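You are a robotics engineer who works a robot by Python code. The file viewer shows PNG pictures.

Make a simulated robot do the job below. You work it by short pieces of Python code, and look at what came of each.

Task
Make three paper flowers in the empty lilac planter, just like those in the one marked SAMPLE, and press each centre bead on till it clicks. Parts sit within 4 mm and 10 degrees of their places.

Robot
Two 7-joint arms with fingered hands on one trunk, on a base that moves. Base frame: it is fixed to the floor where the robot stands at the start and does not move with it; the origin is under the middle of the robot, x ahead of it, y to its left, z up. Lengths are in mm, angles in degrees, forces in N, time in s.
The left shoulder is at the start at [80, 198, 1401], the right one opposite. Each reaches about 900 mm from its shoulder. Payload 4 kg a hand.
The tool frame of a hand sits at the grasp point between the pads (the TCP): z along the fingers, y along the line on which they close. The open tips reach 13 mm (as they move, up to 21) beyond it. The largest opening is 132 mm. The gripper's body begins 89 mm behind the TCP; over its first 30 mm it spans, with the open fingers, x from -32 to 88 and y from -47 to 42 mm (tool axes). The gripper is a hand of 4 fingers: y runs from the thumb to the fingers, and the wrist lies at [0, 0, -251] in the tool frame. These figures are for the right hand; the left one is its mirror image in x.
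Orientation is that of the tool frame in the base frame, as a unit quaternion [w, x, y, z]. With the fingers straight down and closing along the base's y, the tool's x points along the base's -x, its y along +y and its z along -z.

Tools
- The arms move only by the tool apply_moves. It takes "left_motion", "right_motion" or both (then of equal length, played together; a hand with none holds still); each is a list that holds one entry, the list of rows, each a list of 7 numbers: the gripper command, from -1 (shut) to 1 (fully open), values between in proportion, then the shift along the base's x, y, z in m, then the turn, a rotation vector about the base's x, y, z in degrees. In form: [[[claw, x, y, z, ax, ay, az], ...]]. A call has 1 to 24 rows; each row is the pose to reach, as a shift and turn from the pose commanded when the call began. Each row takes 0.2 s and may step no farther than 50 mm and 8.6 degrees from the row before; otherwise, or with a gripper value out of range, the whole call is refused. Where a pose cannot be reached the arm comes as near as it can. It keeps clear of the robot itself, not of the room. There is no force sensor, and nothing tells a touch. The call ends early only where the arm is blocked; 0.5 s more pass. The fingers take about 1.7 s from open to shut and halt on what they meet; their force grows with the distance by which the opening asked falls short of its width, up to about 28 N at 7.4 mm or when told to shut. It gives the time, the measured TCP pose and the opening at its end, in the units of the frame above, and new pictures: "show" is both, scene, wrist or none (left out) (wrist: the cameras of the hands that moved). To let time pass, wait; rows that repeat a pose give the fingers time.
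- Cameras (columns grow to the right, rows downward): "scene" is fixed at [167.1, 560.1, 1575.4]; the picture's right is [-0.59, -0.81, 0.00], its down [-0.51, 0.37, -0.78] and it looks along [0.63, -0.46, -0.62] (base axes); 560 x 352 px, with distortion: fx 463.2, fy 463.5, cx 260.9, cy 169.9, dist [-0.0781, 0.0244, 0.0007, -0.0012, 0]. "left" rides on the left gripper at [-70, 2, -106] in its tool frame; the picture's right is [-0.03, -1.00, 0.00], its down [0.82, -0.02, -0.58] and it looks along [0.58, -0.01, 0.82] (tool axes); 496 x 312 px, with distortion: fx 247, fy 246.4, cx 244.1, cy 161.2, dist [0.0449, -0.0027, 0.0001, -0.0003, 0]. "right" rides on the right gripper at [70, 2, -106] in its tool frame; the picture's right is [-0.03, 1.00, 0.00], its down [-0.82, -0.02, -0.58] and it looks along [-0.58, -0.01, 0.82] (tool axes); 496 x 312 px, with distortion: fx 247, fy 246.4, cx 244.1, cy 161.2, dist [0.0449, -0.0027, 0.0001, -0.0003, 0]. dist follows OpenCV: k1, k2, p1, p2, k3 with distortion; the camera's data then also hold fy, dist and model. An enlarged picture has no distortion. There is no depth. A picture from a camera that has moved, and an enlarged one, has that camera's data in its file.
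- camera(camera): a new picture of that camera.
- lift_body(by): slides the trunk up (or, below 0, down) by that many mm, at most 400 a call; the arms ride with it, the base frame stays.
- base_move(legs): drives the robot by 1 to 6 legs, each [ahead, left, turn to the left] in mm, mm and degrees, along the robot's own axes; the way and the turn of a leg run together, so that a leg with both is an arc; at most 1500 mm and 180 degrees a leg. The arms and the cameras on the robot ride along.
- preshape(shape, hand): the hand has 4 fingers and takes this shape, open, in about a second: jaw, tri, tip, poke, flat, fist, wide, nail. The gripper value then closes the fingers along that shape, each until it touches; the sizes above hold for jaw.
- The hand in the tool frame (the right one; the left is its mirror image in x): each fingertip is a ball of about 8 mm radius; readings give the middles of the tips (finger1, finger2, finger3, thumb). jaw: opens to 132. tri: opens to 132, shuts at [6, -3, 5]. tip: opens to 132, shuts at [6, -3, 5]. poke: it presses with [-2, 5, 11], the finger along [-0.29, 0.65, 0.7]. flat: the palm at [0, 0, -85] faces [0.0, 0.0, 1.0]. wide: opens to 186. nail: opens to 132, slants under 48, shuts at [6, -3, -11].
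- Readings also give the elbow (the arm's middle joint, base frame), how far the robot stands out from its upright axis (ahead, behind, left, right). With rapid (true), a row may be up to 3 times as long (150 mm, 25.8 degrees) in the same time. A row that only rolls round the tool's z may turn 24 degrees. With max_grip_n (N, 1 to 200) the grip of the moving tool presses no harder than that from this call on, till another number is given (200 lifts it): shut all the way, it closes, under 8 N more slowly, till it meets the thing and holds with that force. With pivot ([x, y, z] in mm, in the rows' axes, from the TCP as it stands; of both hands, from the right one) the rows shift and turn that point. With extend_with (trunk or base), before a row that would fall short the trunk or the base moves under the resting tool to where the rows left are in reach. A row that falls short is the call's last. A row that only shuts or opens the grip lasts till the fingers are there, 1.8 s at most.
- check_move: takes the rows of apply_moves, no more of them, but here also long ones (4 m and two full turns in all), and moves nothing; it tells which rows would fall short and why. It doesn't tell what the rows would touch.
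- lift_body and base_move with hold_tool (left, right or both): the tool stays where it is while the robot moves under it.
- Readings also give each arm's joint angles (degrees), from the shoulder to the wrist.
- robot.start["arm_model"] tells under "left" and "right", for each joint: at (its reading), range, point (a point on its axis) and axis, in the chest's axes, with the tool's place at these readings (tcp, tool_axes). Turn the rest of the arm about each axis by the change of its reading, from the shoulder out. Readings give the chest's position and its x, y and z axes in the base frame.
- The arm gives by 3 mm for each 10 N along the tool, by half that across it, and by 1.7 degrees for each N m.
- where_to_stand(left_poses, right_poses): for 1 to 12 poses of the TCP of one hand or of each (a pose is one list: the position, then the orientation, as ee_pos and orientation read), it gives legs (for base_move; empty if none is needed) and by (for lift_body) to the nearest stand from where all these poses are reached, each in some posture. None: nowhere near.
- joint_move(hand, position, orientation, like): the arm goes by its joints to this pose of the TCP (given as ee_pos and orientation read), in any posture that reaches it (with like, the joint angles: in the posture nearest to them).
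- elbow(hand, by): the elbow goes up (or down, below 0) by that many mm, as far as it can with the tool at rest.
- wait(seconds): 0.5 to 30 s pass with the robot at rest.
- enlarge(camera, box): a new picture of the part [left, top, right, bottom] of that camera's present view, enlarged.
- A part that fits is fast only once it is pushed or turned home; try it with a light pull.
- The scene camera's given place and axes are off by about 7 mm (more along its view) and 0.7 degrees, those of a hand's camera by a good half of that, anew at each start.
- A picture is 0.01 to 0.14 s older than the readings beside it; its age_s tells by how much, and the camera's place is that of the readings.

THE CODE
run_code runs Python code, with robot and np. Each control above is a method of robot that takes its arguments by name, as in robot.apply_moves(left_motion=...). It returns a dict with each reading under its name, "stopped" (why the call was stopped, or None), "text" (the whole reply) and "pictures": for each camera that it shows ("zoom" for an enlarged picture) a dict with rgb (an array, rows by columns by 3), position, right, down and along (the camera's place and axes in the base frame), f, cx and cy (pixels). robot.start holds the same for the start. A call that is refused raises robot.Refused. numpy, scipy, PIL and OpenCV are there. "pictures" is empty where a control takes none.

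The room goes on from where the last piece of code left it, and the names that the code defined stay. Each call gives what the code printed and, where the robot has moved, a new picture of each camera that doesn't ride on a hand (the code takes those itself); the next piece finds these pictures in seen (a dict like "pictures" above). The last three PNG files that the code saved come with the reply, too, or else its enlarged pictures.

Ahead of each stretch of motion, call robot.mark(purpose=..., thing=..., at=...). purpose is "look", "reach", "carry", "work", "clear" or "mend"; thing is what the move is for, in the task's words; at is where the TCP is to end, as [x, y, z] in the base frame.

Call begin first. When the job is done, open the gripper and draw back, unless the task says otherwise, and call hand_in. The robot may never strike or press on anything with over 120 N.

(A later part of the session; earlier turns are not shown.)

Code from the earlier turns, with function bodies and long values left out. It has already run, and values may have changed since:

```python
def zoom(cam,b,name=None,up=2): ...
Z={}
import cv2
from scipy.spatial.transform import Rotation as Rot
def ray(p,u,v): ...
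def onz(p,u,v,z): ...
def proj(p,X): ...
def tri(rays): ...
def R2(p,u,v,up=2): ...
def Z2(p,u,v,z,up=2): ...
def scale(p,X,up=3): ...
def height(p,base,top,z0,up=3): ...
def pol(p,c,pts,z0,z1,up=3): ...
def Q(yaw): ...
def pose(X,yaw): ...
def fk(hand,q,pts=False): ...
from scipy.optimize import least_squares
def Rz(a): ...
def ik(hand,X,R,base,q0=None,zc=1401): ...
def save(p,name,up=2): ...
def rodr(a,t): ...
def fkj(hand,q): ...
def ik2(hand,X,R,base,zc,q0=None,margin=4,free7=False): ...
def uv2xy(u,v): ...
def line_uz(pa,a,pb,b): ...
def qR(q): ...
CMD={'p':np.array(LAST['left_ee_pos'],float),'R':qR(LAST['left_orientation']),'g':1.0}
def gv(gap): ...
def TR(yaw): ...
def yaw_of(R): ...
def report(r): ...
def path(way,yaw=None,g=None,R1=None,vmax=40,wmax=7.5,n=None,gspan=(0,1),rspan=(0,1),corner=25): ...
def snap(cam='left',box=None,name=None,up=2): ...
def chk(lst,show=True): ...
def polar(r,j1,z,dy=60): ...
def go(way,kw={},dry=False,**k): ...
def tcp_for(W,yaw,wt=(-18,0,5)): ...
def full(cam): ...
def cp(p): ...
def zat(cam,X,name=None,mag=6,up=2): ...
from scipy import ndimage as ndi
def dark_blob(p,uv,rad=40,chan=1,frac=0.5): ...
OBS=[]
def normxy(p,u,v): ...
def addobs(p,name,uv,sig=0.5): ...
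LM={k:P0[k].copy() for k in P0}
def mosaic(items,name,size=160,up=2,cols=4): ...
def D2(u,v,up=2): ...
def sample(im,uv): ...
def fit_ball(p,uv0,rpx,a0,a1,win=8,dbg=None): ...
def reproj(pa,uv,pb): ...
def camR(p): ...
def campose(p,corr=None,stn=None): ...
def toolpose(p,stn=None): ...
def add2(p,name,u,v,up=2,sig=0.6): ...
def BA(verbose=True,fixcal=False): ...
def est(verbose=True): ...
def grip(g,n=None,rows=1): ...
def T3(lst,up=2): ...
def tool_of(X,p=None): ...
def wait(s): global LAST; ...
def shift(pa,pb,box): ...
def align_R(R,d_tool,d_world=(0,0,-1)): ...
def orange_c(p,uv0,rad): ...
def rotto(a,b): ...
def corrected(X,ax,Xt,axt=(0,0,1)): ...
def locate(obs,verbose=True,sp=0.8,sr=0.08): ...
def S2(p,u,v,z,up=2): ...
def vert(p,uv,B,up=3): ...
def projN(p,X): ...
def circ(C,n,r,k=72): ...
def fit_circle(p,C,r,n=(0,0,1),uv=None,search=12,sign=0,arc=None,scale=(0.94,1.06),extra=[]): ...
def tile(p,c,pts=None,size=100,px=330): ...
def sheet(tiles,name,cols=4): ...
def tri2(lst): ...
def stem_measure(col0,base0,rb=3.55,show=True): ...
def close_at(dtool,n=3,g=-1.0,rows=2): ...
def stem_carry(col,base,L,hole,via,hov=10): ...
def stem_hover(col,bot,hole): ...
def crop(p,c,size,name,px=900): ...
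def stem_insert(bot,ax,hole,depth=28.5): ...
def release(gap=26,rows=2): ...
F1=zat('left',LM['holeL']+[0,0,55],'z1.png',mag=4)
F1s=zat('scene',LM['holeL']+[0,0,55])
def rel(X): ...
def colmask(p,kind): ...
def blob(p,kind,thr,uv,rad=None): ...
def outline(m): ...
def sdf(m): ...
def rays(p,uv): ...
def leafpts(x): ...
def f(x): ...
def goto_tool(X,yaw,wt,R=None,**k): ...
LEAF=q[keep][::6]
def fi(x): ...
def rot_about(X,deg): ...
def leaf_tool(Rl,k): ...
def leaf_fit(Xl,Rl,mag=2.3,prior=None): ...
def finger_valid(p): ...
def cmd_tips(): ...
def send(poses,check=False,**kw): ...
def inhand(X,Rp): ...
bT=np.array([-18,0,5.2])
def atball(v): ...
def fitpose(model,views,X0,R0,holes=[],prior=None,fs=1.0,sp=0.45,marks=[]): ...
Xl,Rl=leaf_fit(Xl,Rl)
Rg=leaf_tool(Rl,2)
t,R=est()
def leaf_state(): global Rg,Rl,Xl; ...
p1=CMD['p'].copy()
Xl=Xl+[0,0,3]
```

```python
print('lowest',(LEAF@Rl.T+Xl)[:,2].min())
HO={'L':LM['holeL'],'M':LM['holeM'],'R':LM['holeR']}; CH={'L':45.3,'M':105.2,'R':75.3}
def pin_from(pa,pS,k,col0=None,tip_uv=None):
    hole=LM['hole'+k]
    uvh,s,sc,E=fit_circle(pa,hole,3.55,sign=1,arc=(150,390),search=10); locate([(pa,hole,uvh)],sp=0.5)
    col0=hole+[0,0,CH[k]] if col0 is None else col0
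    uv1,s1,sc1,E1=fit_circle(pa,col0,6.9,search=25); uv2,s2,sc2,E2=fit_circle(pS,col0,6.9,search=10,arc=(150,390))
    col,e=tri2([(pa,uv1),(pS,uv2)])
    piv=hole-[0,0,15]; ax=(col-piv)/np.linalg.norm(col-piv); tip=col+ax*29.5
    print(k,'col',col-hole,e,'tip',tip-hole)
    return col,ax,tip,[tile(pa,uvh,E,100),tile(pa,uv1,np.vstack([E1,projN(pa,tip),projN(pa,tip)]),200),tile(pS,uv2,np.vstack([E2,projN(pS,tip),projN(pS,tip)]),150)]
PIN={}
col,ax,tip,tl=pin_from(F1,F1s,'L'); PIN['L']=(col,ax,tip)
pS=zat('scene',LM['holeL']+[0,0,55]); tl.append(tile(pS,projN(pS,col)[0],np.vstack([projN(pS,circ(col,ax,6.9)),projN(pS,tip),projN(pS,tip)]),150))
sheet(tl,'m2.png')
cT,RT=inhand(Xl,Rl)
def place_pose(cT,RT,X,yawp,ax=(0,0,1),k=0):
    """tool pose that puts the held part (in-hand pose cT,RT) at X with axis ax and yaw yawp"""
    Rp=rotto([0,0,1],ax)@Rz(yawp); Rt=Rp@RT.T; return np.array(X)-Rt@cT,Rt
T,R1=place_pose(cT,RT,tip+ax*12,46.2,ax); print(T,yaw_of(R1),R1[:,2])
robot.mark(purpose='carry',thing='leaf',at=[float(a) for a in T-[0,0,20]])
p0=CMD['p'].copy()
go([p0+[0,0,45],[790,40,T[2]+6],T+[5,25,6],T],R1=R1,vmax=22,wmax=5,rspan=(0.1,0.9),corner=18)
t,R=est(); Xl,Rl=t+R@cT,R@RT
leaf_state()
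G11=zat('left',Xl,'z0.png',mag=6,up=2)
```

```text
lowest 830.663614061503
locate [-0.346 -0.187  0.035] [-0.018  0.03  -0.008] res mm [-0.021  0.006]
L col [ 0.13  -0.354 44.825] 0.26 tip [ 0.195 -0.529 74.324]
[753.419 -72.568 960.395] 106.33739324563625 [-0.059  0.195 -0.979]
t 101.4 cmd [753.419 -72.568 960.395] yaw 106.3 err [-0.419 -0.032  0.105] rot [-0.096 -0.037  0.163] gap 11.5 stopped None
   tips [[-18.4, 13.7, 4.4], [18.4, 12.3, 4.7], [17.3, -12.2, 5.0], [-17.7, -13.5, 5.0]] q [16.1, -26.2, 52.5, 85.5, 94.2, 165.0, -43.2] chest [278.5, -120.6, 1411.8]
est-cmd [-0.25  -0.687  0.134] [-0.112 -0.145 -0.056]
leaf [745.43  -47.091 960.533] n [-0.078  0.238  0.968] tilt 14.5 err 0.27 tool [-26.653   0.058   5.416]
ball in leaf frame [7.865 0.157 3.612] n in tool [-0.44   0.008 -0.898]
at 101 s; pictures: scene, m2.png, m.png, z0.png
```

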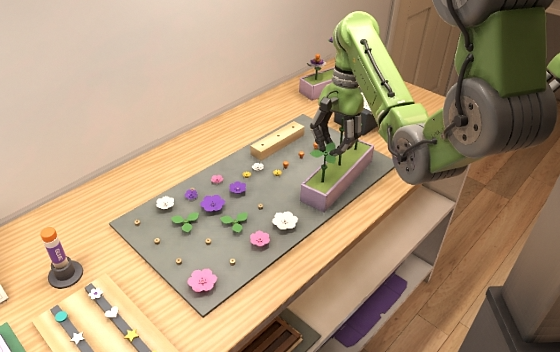

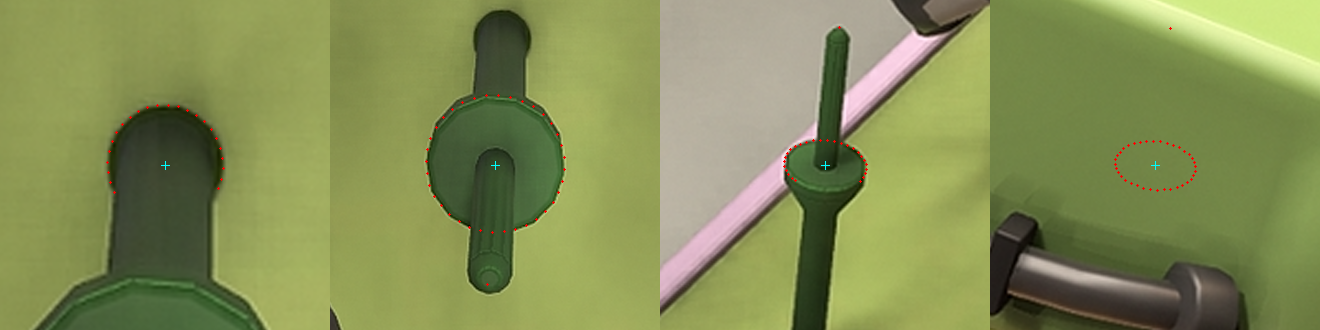

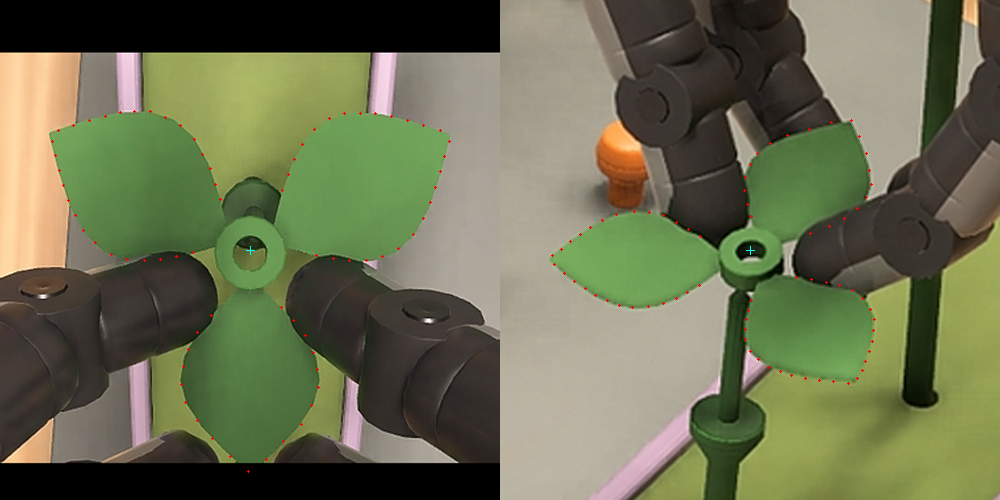

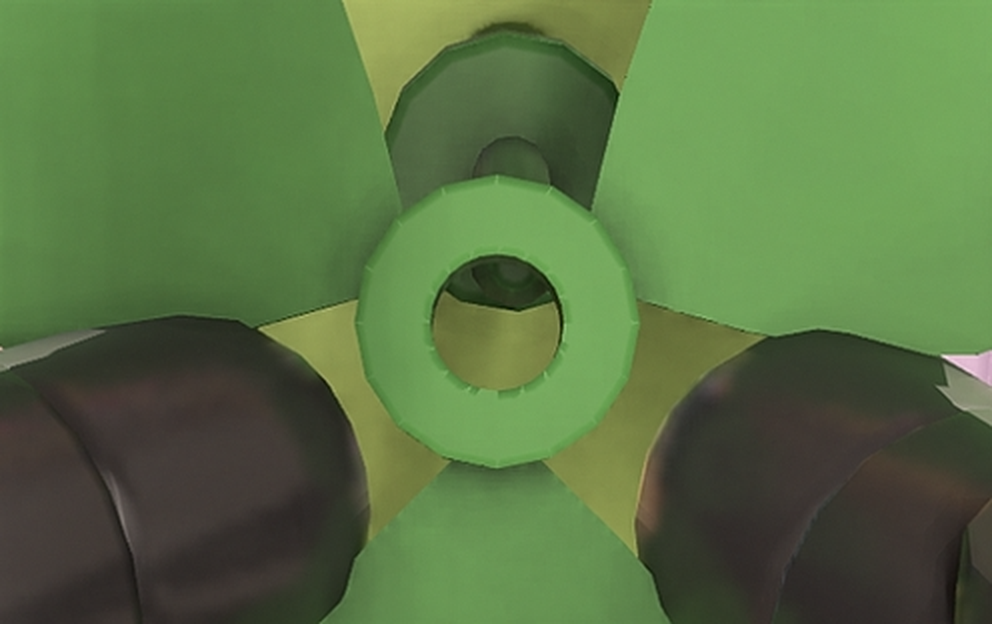

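```python
col,ax,tip=PIN['L']
pa=zat('left',Xl,mag=2.3); pS=zat('scene',Xl)
va=[(pa,sdf(blob(pa,'green',0.17,projN(pa,Xl)[0])),finger_valid(pa))]
print('scene tip check',projN(pS,tip)[0],projN(pS,Xl)[0])
locate([(G11,tip,D2(514,272)),(G11,col,D2(511,172))],sp=0.6)
uvS,s,sc,E=fit_circle(pS,Xl,5.9,n=Rl[:,2],search=4,arc=(160,380),extra=[(2.8,0,1,None,1.0)]); 
hub,e=tri2([(G11,D2(497,322)),(pS,uvS)]); print(hub,e,Xl,tool_of(hub))
sheet([tile(pS,uvS,np.vstack([E,projN(pS,tip),projN(pS,tip)]),80,400)],'m2.png')
mid=hub-Rl[:,2]*3.0; d=tip-mid; print(d)
assert np.hypot(d[0],d[1])<3 and e<0.8
p1=CMD['p']+[d[0],d[1],0]; Rc=CMD['R']; g=CMD['g']; dz=hub[2]-tip[2]
ps=[(p1+[0,0,-z],Rc,g) for z in [0.5,1.5,3,5,7.5,10,13,16]]
robot.mark(purpose='carry',thing='leaf',at=[float(a) for a in ps[-1][0]])
send(ps)
G12=zat('left',hub-[0,0,16],'z0.png',mag=3,up=2); G13=zat('scene',hub-[0,0,16],'z1.png')
```

```text
scene tip check [273.399 194.916] [277.844 176.605]
locate [ 0.04   0.172 -0.086] [-0.012 -0.001  0.001] res mm [ 0.029 -0.089 -0.025  0.08 ]
[745.69  -47.439 960.457] 0.0 [745.43  -47.091 960.533] [-26.201   0.013   5.379]
[ 0.305  1.582 -5.817]
t 103.4 cmd [753.725 -70.986 944.395] yaw 106.3 err [-1.525  0.686  1.605] rot [-0.005 -0.105  0.154] gap 11.5 stopped None
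   tips [[-18.4, 13.7, 4.4], [18.4, 12.3, 4.7], [17.3, -12.2, 5.0], [-17.7, -13.5, 5.0]] q [16.5, -23.7, 46.0, 87.8, 100.3, 158.5, -37.3] chest [277.4, -119.7, 1415.4]
at 103 s; pictures: scene, m2.png, z0.png, z1.png
```

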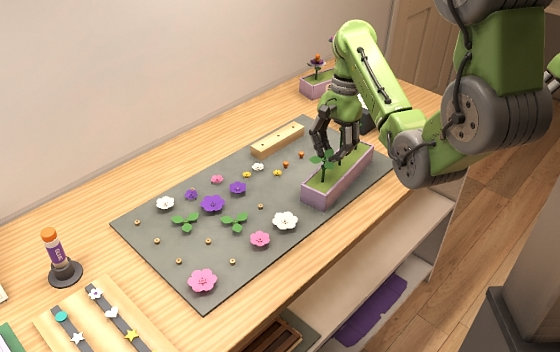

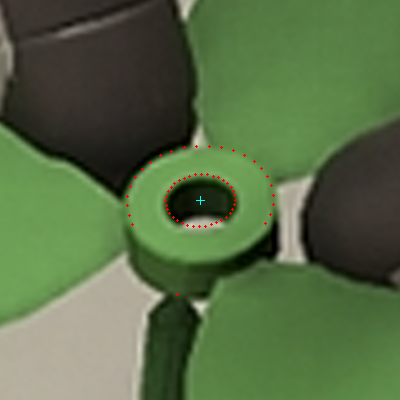

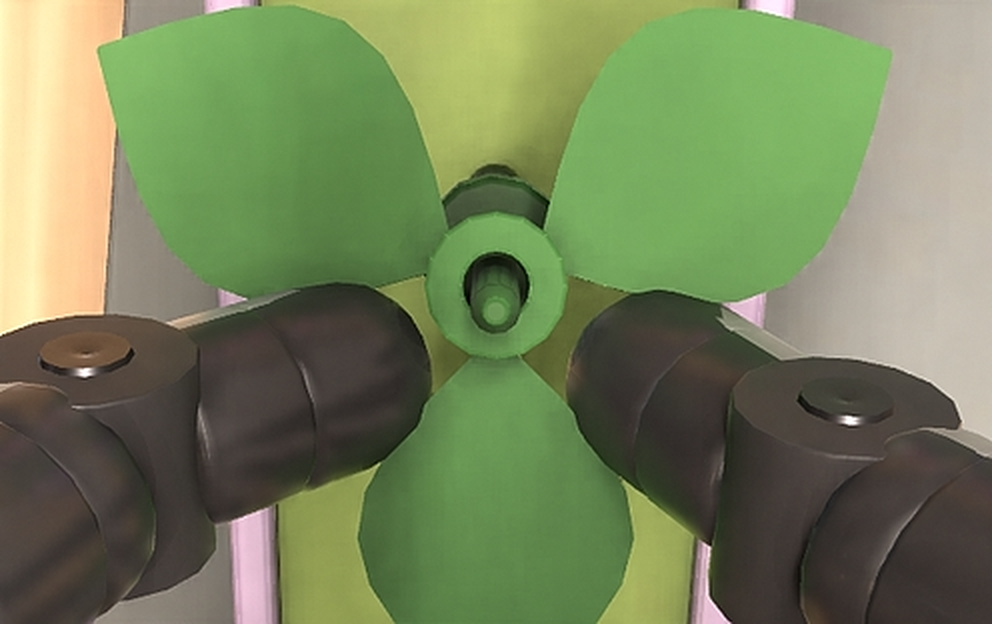

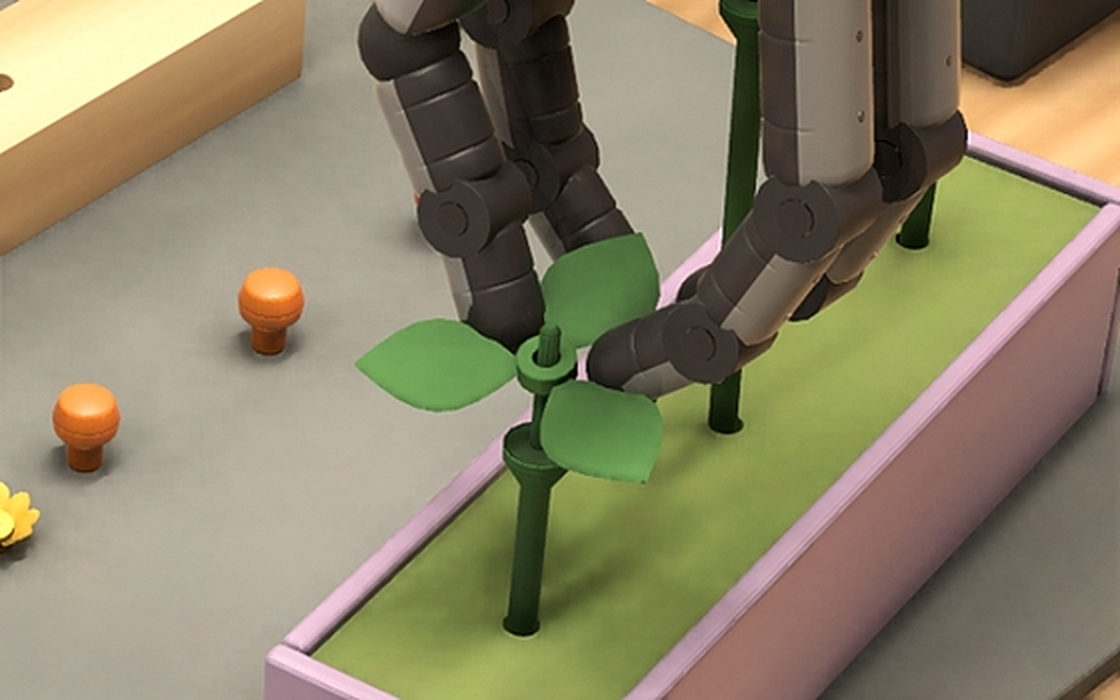

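```python
p0=CMD['p'].copy(); Rc=CMD['R']; sx=Rc[:,0]
robot.mark(purpose='clear',thing='leaf',at=[750,-62,980])
ps=[(p0+[0,0,-2],Rc,gv(12)),(p0+[0,0,-3]+sx*0.5,Rc,gv(20)),(p0+[0,0,-3]+sx*2,Rc,gv(32)),(p0+[0,0,-3]+sx*2,Rc,gv(44))]
Rm=Rot.from_rotvec(Rot.from_matrix(TR(103)@Rc.T).as_rotvec()*0.3).as_matrix()@Rc; Rm2=Rot.from_rotvec(Rot.from_matrix(TR(103)@Rc.T).as_rotvec()*0.7).as_matrix()@Rc
ps+=[(p0+[0,1,4],Rm,gv(52)),(p0+[-1,5,18],Rm2,gv(58)),(np.array([750,-60,974.]),TR(103),gv(62))]
send(ps)
G12=zat('left',PIN['L'][0]+[0,0,10],'z0.png',mag=3,up=2); G13=zat('scene',PIN['L'][0]+[0,0,10],'z1.png')
```

```text
t 105.7 cmd [750. -60. 974.] yaw 103.0 err [-0.8  0.7  1.1] rot [-0.143 -0.179 -0.087] gap 61.4 stopped None
   tips [[-18.6, 39.2, 5.4], [18.4, 38.3, 4.9], [17.8, -38.5, 5.3], [-18.8, -39.6, 4.8]] q [26.4, -29.8, 48.6, 97.1, 113.5, 155.6, -43.8] chest [276.9, -120.0, 1418.0]
at 106 s; pictures: scene, z0.png, z1.png
```

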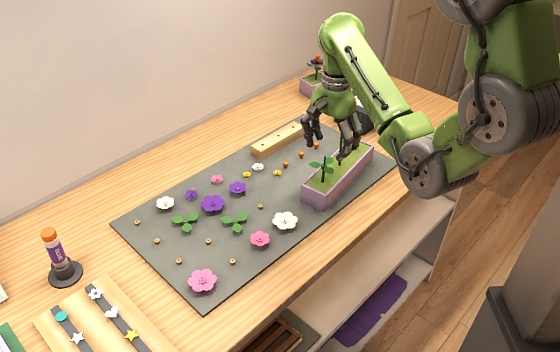

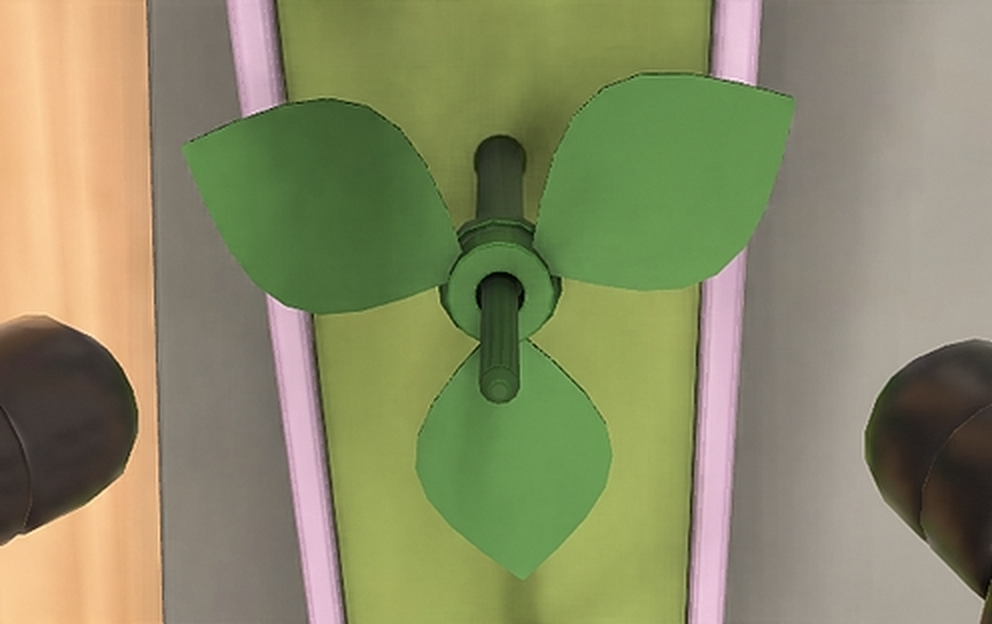

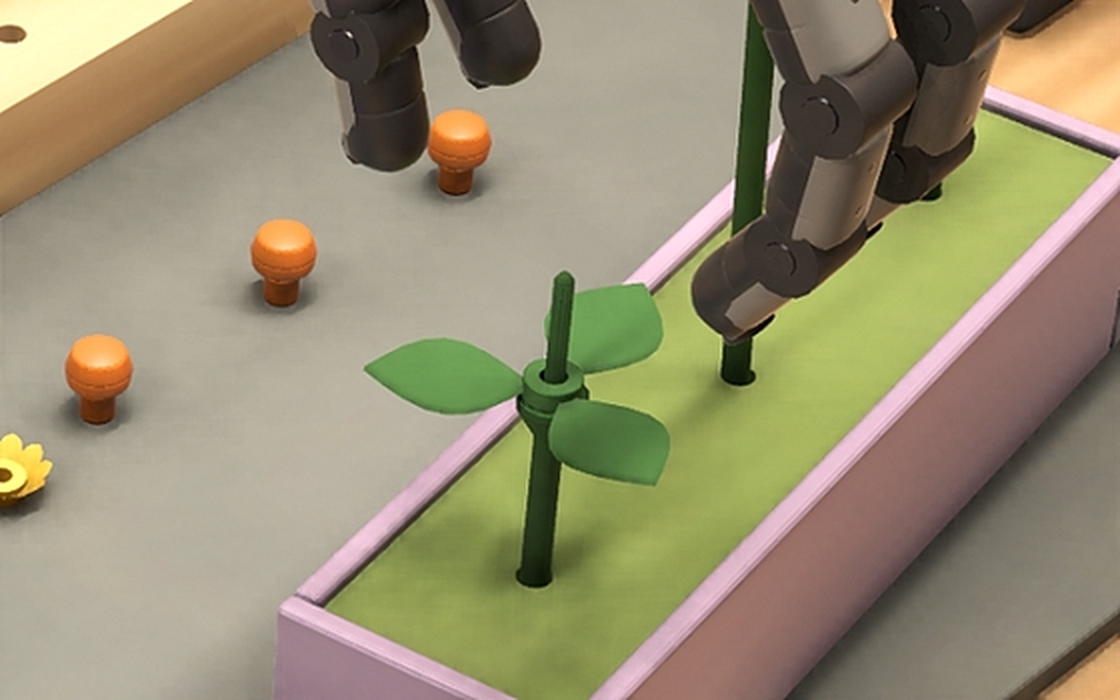

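```python
def fit_outline(p,E,N,c0,search=10,sign=0):
    im=cv2.GaussianBlur(p['rgb'].astype(np.float32),(0,0),0.7); im=np.sqrt(im+4)*16
    gx=cv2.Sobel(im,cv2.CV_32F,1,0,ksize=3)/8; gy=cv2.Sobel(im,cv2.CV_32F,0,1,ksize=3)/8
    c=np.array(c0,float)
    for rng,step in [(search,max(0.5,search/30)),(1.0,0.1)]:
        g=np.arange(-rng,rng+1e-6,step); cs=c+np.stack(np.meshgrid(g,g),-1).reshape(-1,2)
        P=(cs[:,None,:]+E[None]).astype(np.float32)
        G=cv2.remap(gx,P[...,0],P[...,1],cv2.INTER_LINEAR)*N[None,:,0:1]+cv2.remap(gy,P[...,0],P[...,1],cv2.INTER_LINEAR)*N[None,:,1:2]
        v=np.linalg.norm(G,axis=2) if sign==0 else np.maximum(sign*G.mean(2),0)*1.7
        v=np.sqrt(v+0.2).mean(1); c=cs[v.argmax()]
    return c,v.max()
def hull_outline(p,C,ax,prof,k=120):
    c0=projN(p,C)[0]; pts=np.vstack([projN(p,circ(np.array(C)+np.array(ax)*z,ax,r,36)) for r,z in prof])-c0
    h=cv2.convexHull(pts.astype(np.float32))[:,0,:].astype(float); h=np.vstack([h,h[:1]])
    s=np.r_[0,np.cumsum(np.linalg.norm(np.diff(h,axis=0),axis=1))]; ss=np.linspace(0,s[-1],k,endpoint=False)
    E=np.c_[np.interp(ss,s,h[:,0]),np.interp(ss,s,h[:,1])]; T=np.roll(E,-1,0)-np.roll(E,1,0); N=np.c_[T[:,1],-T[:,0]]; N/=np.linalg.norm(N,axis=1)[:,None]
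    N*=np.sign((N*(E-E.mean(0))).sum(1))[:,None]
    return c0,E,N
def fit_tip(p,tip,ax,search=10,L=5):
    c0,E,N=hull_outline(p,tip,ax,[(1.9,-L),(1.9,-2.0),(0.75,0)])
    up=c0-projN(p,np.array(tip)-np.array(ax)*5)[0]; up/=np.linalg.norm(up); m=N@up>-0.25
    c,sc=fit_outline(p,E[m],N[m],c0,search,sign=1); return c,sc,E[m]+c
def pin_now(k,hand=True,search=22):
    col,ax,tip=PIN[k]; hole=LM['hole'+k]; piv=hole-[0,0,15]; Ltip=PINL[k]
    pS=zat('scene',tip-[0,0,10]); uvS,sc,E=fit_tip(pS,tip,ax,search=search*0.7); tl=[tile(pS,uvS,E,60)]
    o,d=ray(cp(pS),*uvS); b=(o-piv)@d; s=-b-np.sqrt(b*b-((o-piv)@(o-piv)-Ltip**2)); tS=o+s*d; print('pin',k,'scene only',tS-hole,'score %.1f'%sc)
    tipn=tS
    if hand:
        pa=zat('left',tS); uv,sc,E=fit_tip(pa,tS,(tS-piv)/Ltip,search=14); tl.append(tile(pa,uv,E,120))
        X,e=tri2([(pa,uv),(pS,uvS)]); print('   stereo',X-hole,e,'len',np.linalg.norm(X-piv),'score %.1f'%sc)
    ax=(tipn-piv)/np.linalg.norm(tipn-piv); PIN[k]=(tipn-ax*29.7,ax,tipn); return tl
PINL={k:CH[k]+29.5+15 for k in 'LMR'}
uvh,s,sc,E=fit_circle(G12,LM['holeL'],3.55,sign=1,arc=(150,390),search=10); locate([(G12,LM['holeL'],uvh)],sp=0.5)
tl=pin_now('L'); sheet(tl+[tile(G12,uvh,E,80)],'m2.png')
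Xl,Rl=leaf_fit(PIN['L'][0]+[0,0,5],Rz(50)); print('yaw',np.degrees(np.arctan2(Rl[1,0],Rl[0,0])),Xl-LM['holeL'])
```

```text
locate [-0.282  0.239 -0.082] [ 0.023  0.025 -0.005] res mm [-0.012 -0.016]
pin L scene only [-0.536  0.407 74.797] score 7.1
   stereo [ 0.455 -0.753 73.711] 0.19 len 88.71552719188176 score 5.0
leaf [746.036 -45.955 927.529] n [-0.007  0.006  1.   ] tilt 0.6 err 0.40 tool [-14.179   0.493  46.644]
yaw 48.71655947757055 [ 0.003  0.086 50.118]
at 106 s; pictures: m2.png, m.png
```

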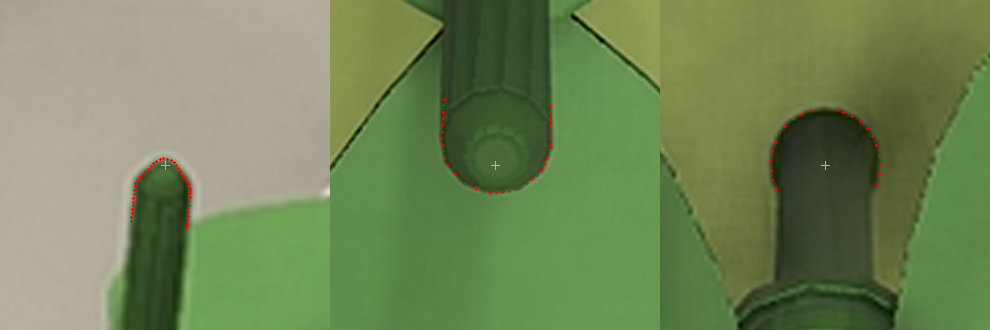

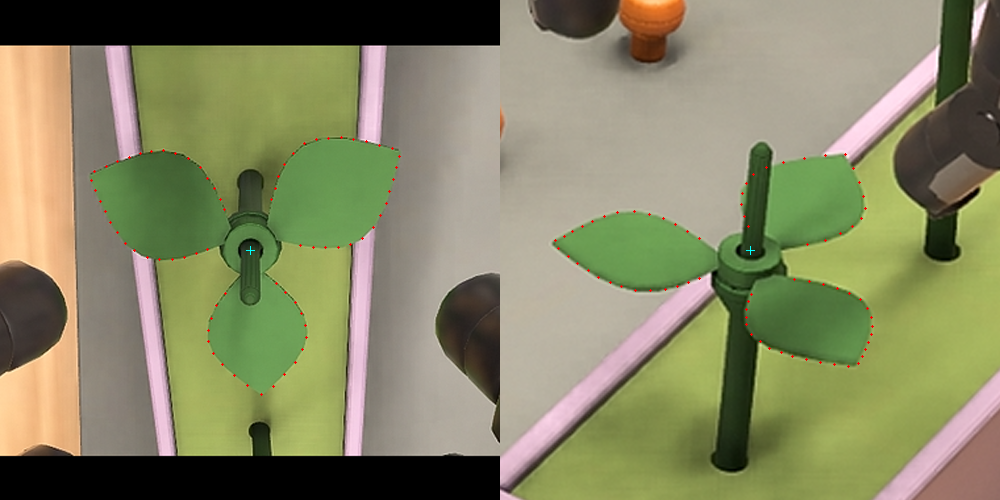

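```python
def fit_tip(p,tip,ax,search=10,L=5):
    c0,E,N=hull_outline(p,tip,ax,[(1.9,-L),(1.9,-1.2),(0.85,0)])
    up=c0-projN(p,np.array(tip)-np.array(ax)*5)[0]; up/=np.linalg.norm(up); m=N@up>-0.25
    c,sc=fit_outline(p,E[m],N[m],c0,search,sign=1); return c,sc,E[m]+c
tl=pin_now('L'); sheet(tl,'m2.png')
THING='large white petal'
X=LM['wl']; T=tcp_for(X,92,(0,0,-2))
robot.mark(purpose='reach',thing=THING,at=[float(a) for a in T])
go([[745,-10,972],T+[2,-25,85],T+[0,0,34]],yaw=92,g=gv(60),vmax=34,corner=20)
P1=zat('left',X,'z0.png',mag=2.6,up=3); P2=zat('scene',X,'z1.png',up=2)
```

```text
pin L scene only [-0.883  0.777 74.792] score 7.2
   stereo [ 0.243 -0.481 73.569] 0.13 len 88.57022584791497 score 5.1
t 107.6 cmd [726.061  80.141 872.28 ] yaw 92.0 err [0.239 0.659 0.02 ] rot [-0.003  0.162  0.107] gap 60.2 stopped None
   tips [[-18.3, 38.2, 5.7], [18.3, 38.4, 5.0], [17.7, -37.7, 5.8], [-17.7, -38.0, 5.5]] q [54.6, -27.3, 32.9, 93.9, 136.9, 123.7, -59.2] chest [277.3, -120.1, 1421.8]
at 108 s; pictures: scene, m2.png, z0.png, z1.png
```

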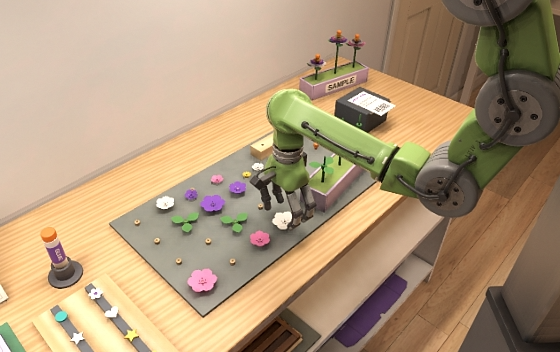

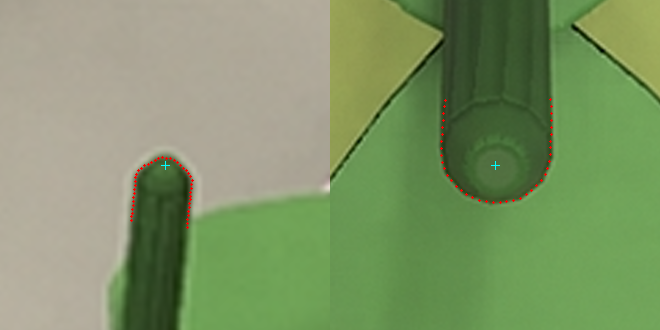

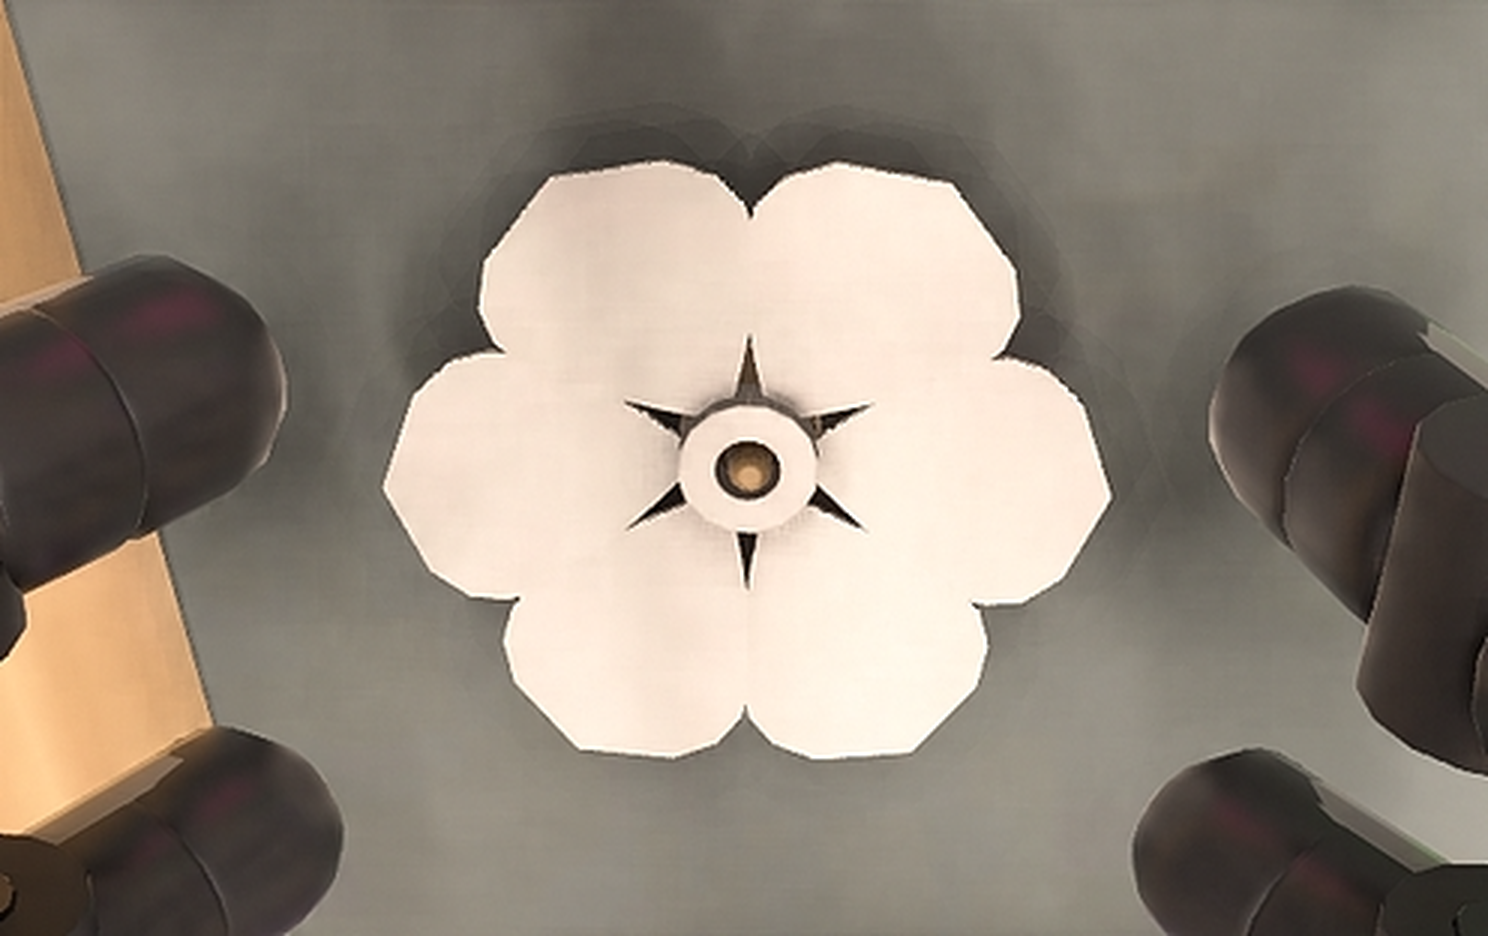

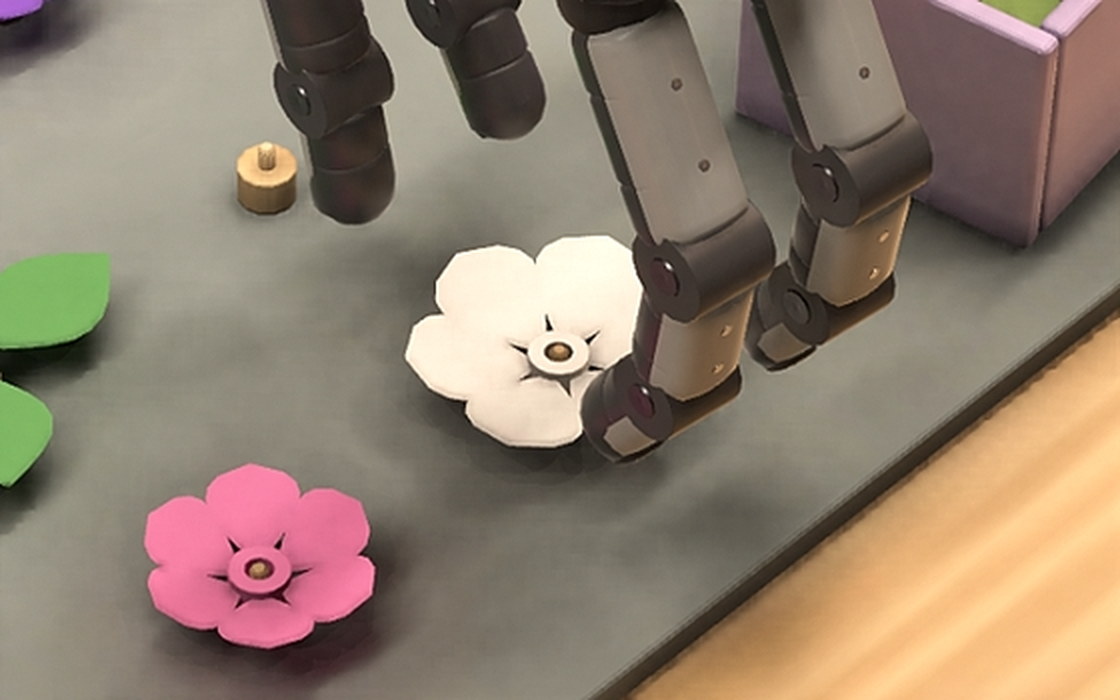

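```python
PINL={k:CH[k]+28.3+15 for k in 'LMR'}
col,ax,tip=PIN['L']; tip=LM['holeL']+[0.243,-0.481,73.569]; ax=(tip-LM['holeL']+[0,0,15]); ax/=np.linalg.norm(ax); PIN['L']=(tip-ax*28.5,ax,tip)
def hub_fit(p,X,n=(0,0,1),search=10,outer=0.6):
    return fit_circle(p,X,2.7,n=n,search=search,sign=1,extra=[(5.85,0,0,None,outer)],scale=(0.95,1.05))
def hub_stereo(pa,pS,X,n=(0,0,1),sa=16,ss=6):
    uv1,s1,sc1,E1=hub_fit(pa,X,n,sa); uv2,s2,sc2,E2=hub_fit(pS,X,n,ss)
    Xn,e=tri2([(pa,uv1),(pS,uv2)]); print('hub',Xn,'miss',e,'scales %.3f %.3f'%(s1,s2))
    return Xn,uv1,uv2,[tile(pa,uv1,E1,pa['f']/9),tile(pS,uv2,E2,50)]
Pz=zat('left',LM['wl'])
Xh,uv1,uv2,tl=hub_stereo(Pz,P2,LM['wl']); sheet(tl,'m2.png')
OBS[:]=[o for o in OBS if o['name']!='wl']; addobs(Pz,'wl',uv1); addobs(P2,'wl',uv2); LM['wl']=Xh
def build_model(pa,ma,pS,mS,Hc,nfold,yaw0,z0=2):
    c1=outline(ma); o,d=rays(pa,c1); S_=sdf(mS); per=360/nfold
    def pts(x):
        z=np.full(len(d),Hc[2]+x[0])
        for _ in range(6):
            P=o+d*((z-o[2])/d[:,2])[:,None]; q_=P-Hc; r=np.hypot(q_[:,0],q_[:,1]); a=(np.degrees(np.arctan2(q_[:,1],q_[:,0]))-yaw0+per/2)%per-per/2
            z=Hc[2]+x[0]+x[1]*(a/(per/2))**2
        return P,r,a
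    def f(x):
        P,r,a=pts(x); uv=projN(pS,P); return ndi.map_coordinates(S_,[uv[:,1],uv[:,0]],order=1,mode='nearest')+0.4
    sol=least_squares(f,[z0,0],loss='cauchy'); P,r,a=pts(sol.x); print('z tip, notch',sol.x[0],sol.x.sum(),'fit',np.median(np.abs(sol.fun)))
    print([(int(b),round(float(r[np.abs(np.abs(a)-b)<1.5].mean()),1)) for b in np.arange(0,per/2+1,per/12)])
    A=np.arctan2(P[:,1]-Hc[1],P[:,0]-Hc[0]); ph=np.degrees(np.angle(((r-r.mean())*np.exp(1j*nfold*A)).sum()))/nfold; print('yaw',ph,'centre',(P-Hc).mean(0))
    return (P-Hc)@Rz(ph),ph
ma=blob(P1,'white',0.6,projN(P1,Xh)[0]); mS=blob(Z['c'],'white',0.72,projN(Z['c'],Xh)[0])
ML,yawL=build_model(P1,ma,Z['c'],mS,Xh,6,2)
Pw=ML@Rz(yawL).T+Xh
sheet([tile(P1,projN(P1,Xh)[0],projN(P1,Pw[::5]),280,450),tile(Z['c'],projN(Z['c'],Xh)[0],projN(Z['c'],Pw[::5]),180,450)],'m.png')
```

```text
hub [726.35   79.496 839.385] miss 0.09 scales 0.979 0.967
z tip, notch 3.826145482281979 2.331758265470947 fit 0.33896005188901435
[(0, 28.9), (5, 28.2), (10, 27.6), (15, 27.2), (20, 26.2), (25, 24.7), (30, 22.5)]
yaw 2.834309554517176 centre [-0.013  1.433  3.267]
at 108 s; pictures: m2.png, m.png
```

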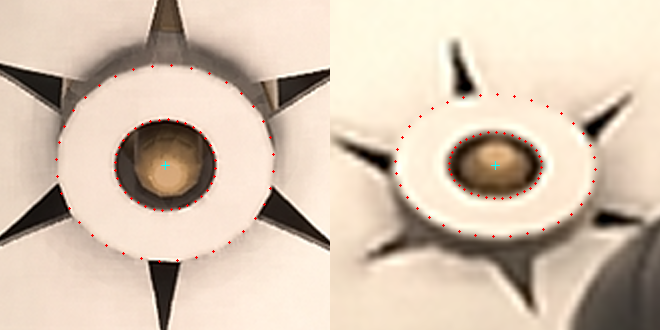

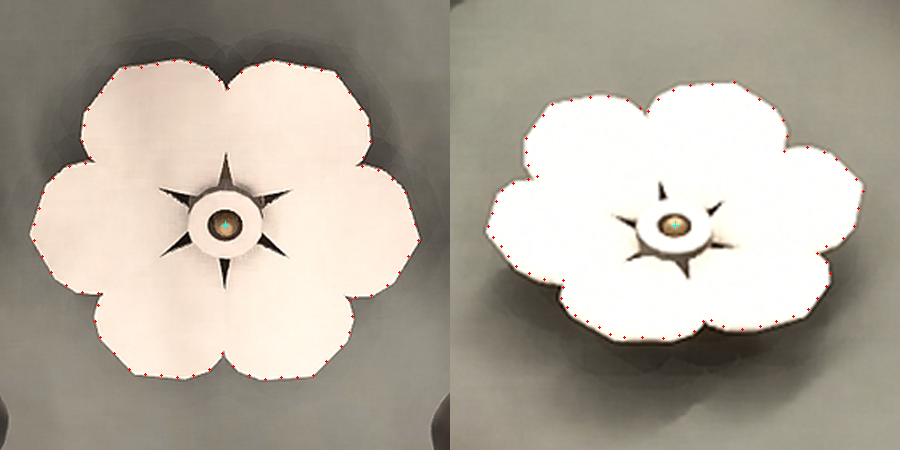

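```python
def symmetrize(M,nfold,step=2.0):
    r=np.hypot(M[:,0],M[:,1]); per=360/nfold; a=np.abs((np.degrees(np.arctan2(M[:,1],M[:,0]))+per/2)%per-per/2)
    aa=np.arange(0,360,step); af=np.abs((aa+per/2)%per-per/2)
    W_=np.exp(-((af[:,None]-a[None])/0.6)**2)+1e-12; rr_=(W_*r).sum(1)/W_.sum(1); zz=(W_*M[:,2]).sum(1)/W_.sum(1)
    return np.c_[rr_*np.cos(np.radians(aa)),rr_*np.sin(np.radians(aa)),zz]
MLs=symmetrize(ML,6,1.0)
def cap_dist(Pt,x,y,slant=35,z=5.2):
    a=np.array([x,y,z]); u=np.array([0,np.sign(y)*np.sin(np.radians(slant)),-np.cos(np.radians(slant))])
    s=np.clip((Pt-a)@u,0,20); v=Pt-a-s[:,None]*u; dd=np.linalg.norm(v,axis=1); k=dd.argmin(); return dd[k],v[k]/dd[k],Pt[k]
def touch_y(Pt,x,sg=1,rad=7.8,slant=35):
    for y in np.arange(45,4,-0.1):
        dd,nn,pt=cap_dist(Pt,x,sg*y,slant)
        if dd<rad: return round(y,1),nn,pt
    return None,None,None
MAT=827.4
def in_tool(M,rot,c): return (M@Rz(rot).T)*[1,-1,-1]+np.array(c)
zt=MAT+8.6+0.7+5.2-Xh[2]; print('hub z in tool',zt)
for rot in [90,60]:
    Pt=in_tool(MLs-[0,0,0.5],rot,[0,0,zt]); print(rot,touch_y(Pt,18),'equator',touch_y(in_tool(MLs,rot,[0,0,8.2]),18,rad=8)[0])
t,R=est()
```

```text
hub z in tool 2.51528526702657
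90 (np.float64(25.8), array([-0.211, -0.801, -0.561]), array([16.355, 20.196, -0.075])) equator 28.0
60 (np.float64(29.4), array([-0.449, -0.732, -0.512]), array([14.508, 25.128, -0.809])) equator 32.2
est-cmd [ 0.059  0.177 -0.641] [0.017 0.015 0.033]
at 108 s; pictures: none, as the robot has not moved
```

```python
KIND={'white':('white',0.6),'purple':('purple',0.08),'pink':('pink',0.07),'yellow':('yellow',0.12),'green':('green',0.06)}
def part_fit(M,colr,X,Rp,mag=2.6,size=(300,200),prior=None,marks=[],hub=True,thr=None,sa=16,ss=6):
    pa=zat('left',X,mag=mag); pS=zat('scene',X); pz=zat('left',X); kind,th=KIND[colr]
    holes=[];tl=[]
    if hub:
        uv1,s1,sc1,E1=hub_fit(pz,X,Rp[:,2],sa); uv2,s2,sc2,E2=hub_fit(pS,X,Rp[:,2],ss); holes=[(pz,uv1),(pS,uv2)]
        tl=[tile(pz,uv1,E1,pz['f']/9,300),tile(pS,uv2,E2,50,300)]
        X=tri2(holes)[0]
    ths=thr or (th,th)
    va=[(pa,sdf(blob(pa,kind,ths[0],projN(pa,X)[0]))+0.3,finger_valid(pa)),(pS,sdf(blob(pS,kind,ths[1],projN(pS,X)[0]))+0.3,finger_valid(pS))]
    Mx=M[::max(1,len(M)//150)]
    Xn,Rn,err=fitpose(Mx,va,X,Rp,holes=holes,fs=4,prior=prior,marks=marks); Xn,Rn,err=fitpose(Mx,va,Xn,Rn,holes=holes,prior=prior,marks=marks)
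    Pw=Mx@Rn.T+Xn; t,R=est(False)
    sheet([tile(pa,projN(pa,Xn)[0],projN(pa,Pw),size[0],300),tile(pS,projN(pS,Xn)[0],projN(pS,Pw),size[1],300)]+tl,'m.png')
    print('part',Xn,'tilt %.1f'%np.degrees(np.arccos(Rn[2,2])),'n',Rn[:2,2],'yaw %.1f'%np.degrees(np.arctan2(Rn[1,0],Rn[0,0])),'err %.2f'%err,'| tool',R.T@(Xn-t),'n',(R.T@Rn[:,2])[:2],'| est-cmd',t-CMD['p'])
    return Xn,Rn
def cradle(X,yaw,cT,gap0,gaps,n=1):
    T,R1=goto_tool(X,yaw,cT)
    ps=path([T+[0,0,10],T],R1=R1,g=gv(gap0),gspan=(0,0.5),vmax=13,corner=4)
    send(ps+[(T,R1,gv(g)) for g in gaps],max_grip_n=n)
cradle(Xh,92.8,[0,0,2.5],47,[42,38,34])
Xp,Rp=part_fit(MLs,'white',Xh,Rz(yawL))
```

```text
t 110.8 cmd [726.292  79.319 842.525] yaw 92.8 err [-0.692  1.381  0.275] rot [-0.07   0.256 -0.175] gap 35.1 stopped None
   tips [[-18.8, 25.7, 4.5], [18.2, 25.0, 5.3], [18.6, -24.4, 4.9], [-18.2, -25.8, 4.6]] q [54.4, -25.0, 28.6, 91.3, 140.9, 116.8, -54.6] chest [277.4, -120.1, 1421.8]
part [726.321  79.592 839.864] tilt 1.2 n [ 0.006 -0.02 ] yaw 2.3 err 0.06 | tool [ 0.143 -0.274  2.414] n [ 0.02  -0.003] | est-cmd [-0.246  0.404 -0.247]
at 111 s; pictures: scene, m.png
```

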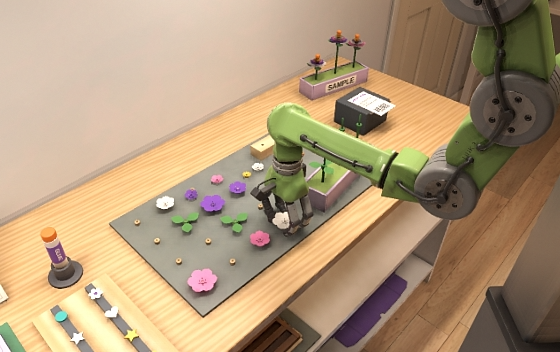

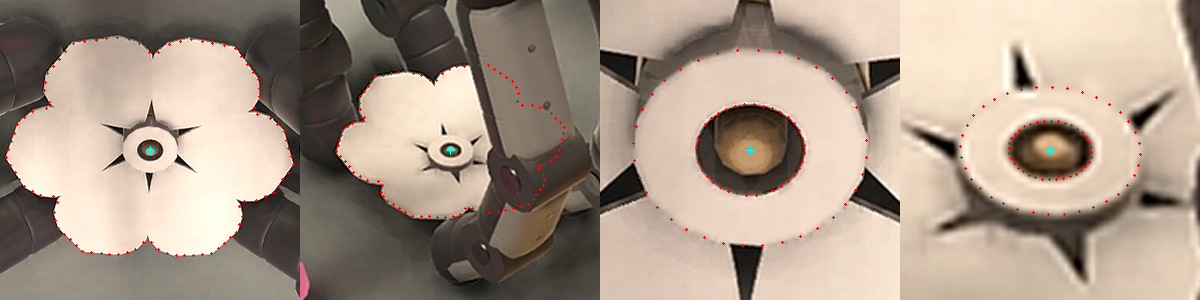

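```python
robot.mark(purpose='carry',thing=THING,at=[746,-46,946])
p0=CMD['p'].copy()
send([(p0+[0,0,z],CMD['R'],CMD['g']) for z in [1,3,6,12,22,30]])
Xp,Rp=part_fit(MLs,'white',Xp+[0,0,30],Rp)
```

```text
t 112.4 cmd [726.292  79.319 872.525] yaw 92.8 err [-0.292  1.081  0.175] rot [ 0.013  0.177 -0.175] gap 34.9 stopped None
   tips [[-18.8, 25.7, 4.5], [18.4, 26.0, 4.9], [18.6, -24.4, 4.9], [-17.6, -25.1, 4.4]] q [54.5, -27.3, 32.8, 93.9, 136.8, 123.8, -58.7] chest [277.2, -120.2, 1421.8]
part [725.265  79.677 869.458] tilt 1.3 n [ 0.02  -0.011] yaw 3.0 err 0.17 | tool [0.552 0.535 2.644] n [ 0.011 -0.016] | est-cmd [-0.508  0.933 -0.425]
at 112 s; pictures: scene, m.png
```

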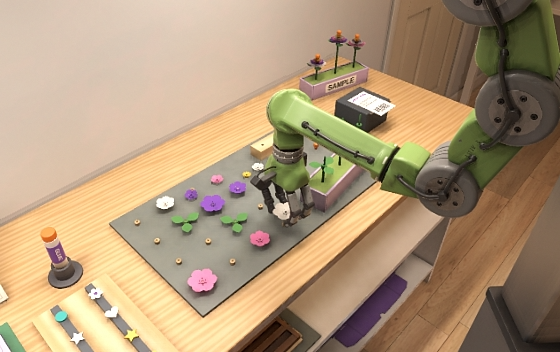

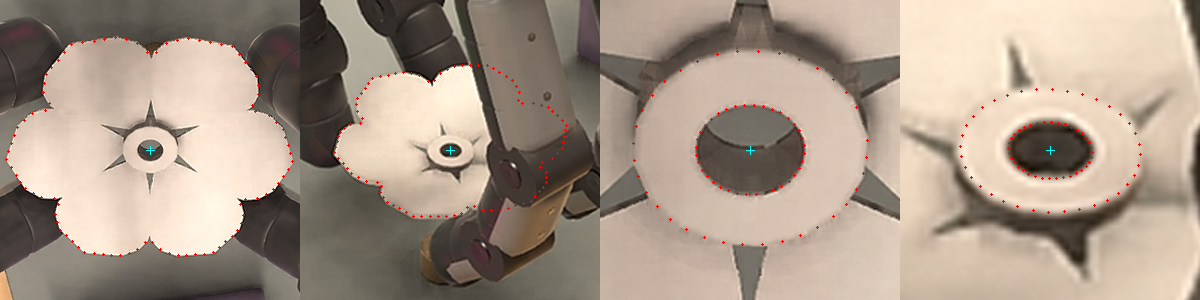

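```python
def carry_to(k,Xp,Rp,yawp,via,hov=10,vmax=28,lift=None,corner=18):
    col,ax,tip=PIN[k]; cT,RT=inhand(Xp,Rp)
    T,R1=place_pose(cT,RT,tip+ax*hov,yawp,ax); print('T',T,'yaw %.1f'%yaw_of(R1))
    robot.mark(purpose='carry',thing=THING,at=[float(a) for a in T-[0,0,hov+5]])
    p0=CMD['p'].copy(); way=[]
    for v in via: way.append([v[0],v[1],T[2]+(v[2] if len(v)>2 else 6)])
    pre=[] if lift is None else [(p0+[0,0,z],CMD['R'],CMD['g']) for z in lift]
    if pre:
        keep=dict(CMD); CMD['p']=pre[-1][0]
        ps=path([pre[-1][0]+[0,0,25]]+way+[T],R1=R1,vmax=vmax,wmax=7,rspan=(0.05,0.9),corner=corner); CMD.update(keep)
    else: ps=path(way+[T],R1=R1,vmax=vmax,wmax=7,rspan=(0.05,0.9),corner=corner)
    ps=pre+ps
    while ps: send(ps[:24]); ps=ps[24:]
    t,R=est(False); return t+R@cT,R@RT
Xp,Rp=carry_to('L',Xp,Rp,11.2,[[728,60,-20],[738,10,6]])
Xp,Rp=part_fit(MLs,'white',Xp,Rp)
Hf=snap('left',[110,0,380,170],'z0.png',2); Hs=zat('scene',Xp-[0,0,15],'z1.png')
```

```text
T [746.687 -45.928 963.628] yaw 100.8
t 114.6 cmd [746.687 -45.928 963.628] yaw 100.8 err [-0.287  0.528 -0.428] rot [ 0.056 -0.134 -0.309] gap 34.9 stopped None
   tips [[-18.8, 25.7, 4.5], [18.5, 25.0, 4.4], [18.6, -24.4, 4.9], [-17.6, -25.1, 4.4]] q [28.7, -29.9, 44.6, 99.5, 118.7, 149.1, -43.1] chest [277.4, -120.4, 1421.8]
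part [746.565 -45.83  960.301] tilt 1.1 n [-0.018  0.007] yaw 11.8 err 0.20 | tool [0.704 0.226 2.846] n [-0.007 -0.001] | est-cmd [-0.077  0.831 -0.48 ]
at 115 s; pictures: scene, m.png, z0.png, z1.png
```

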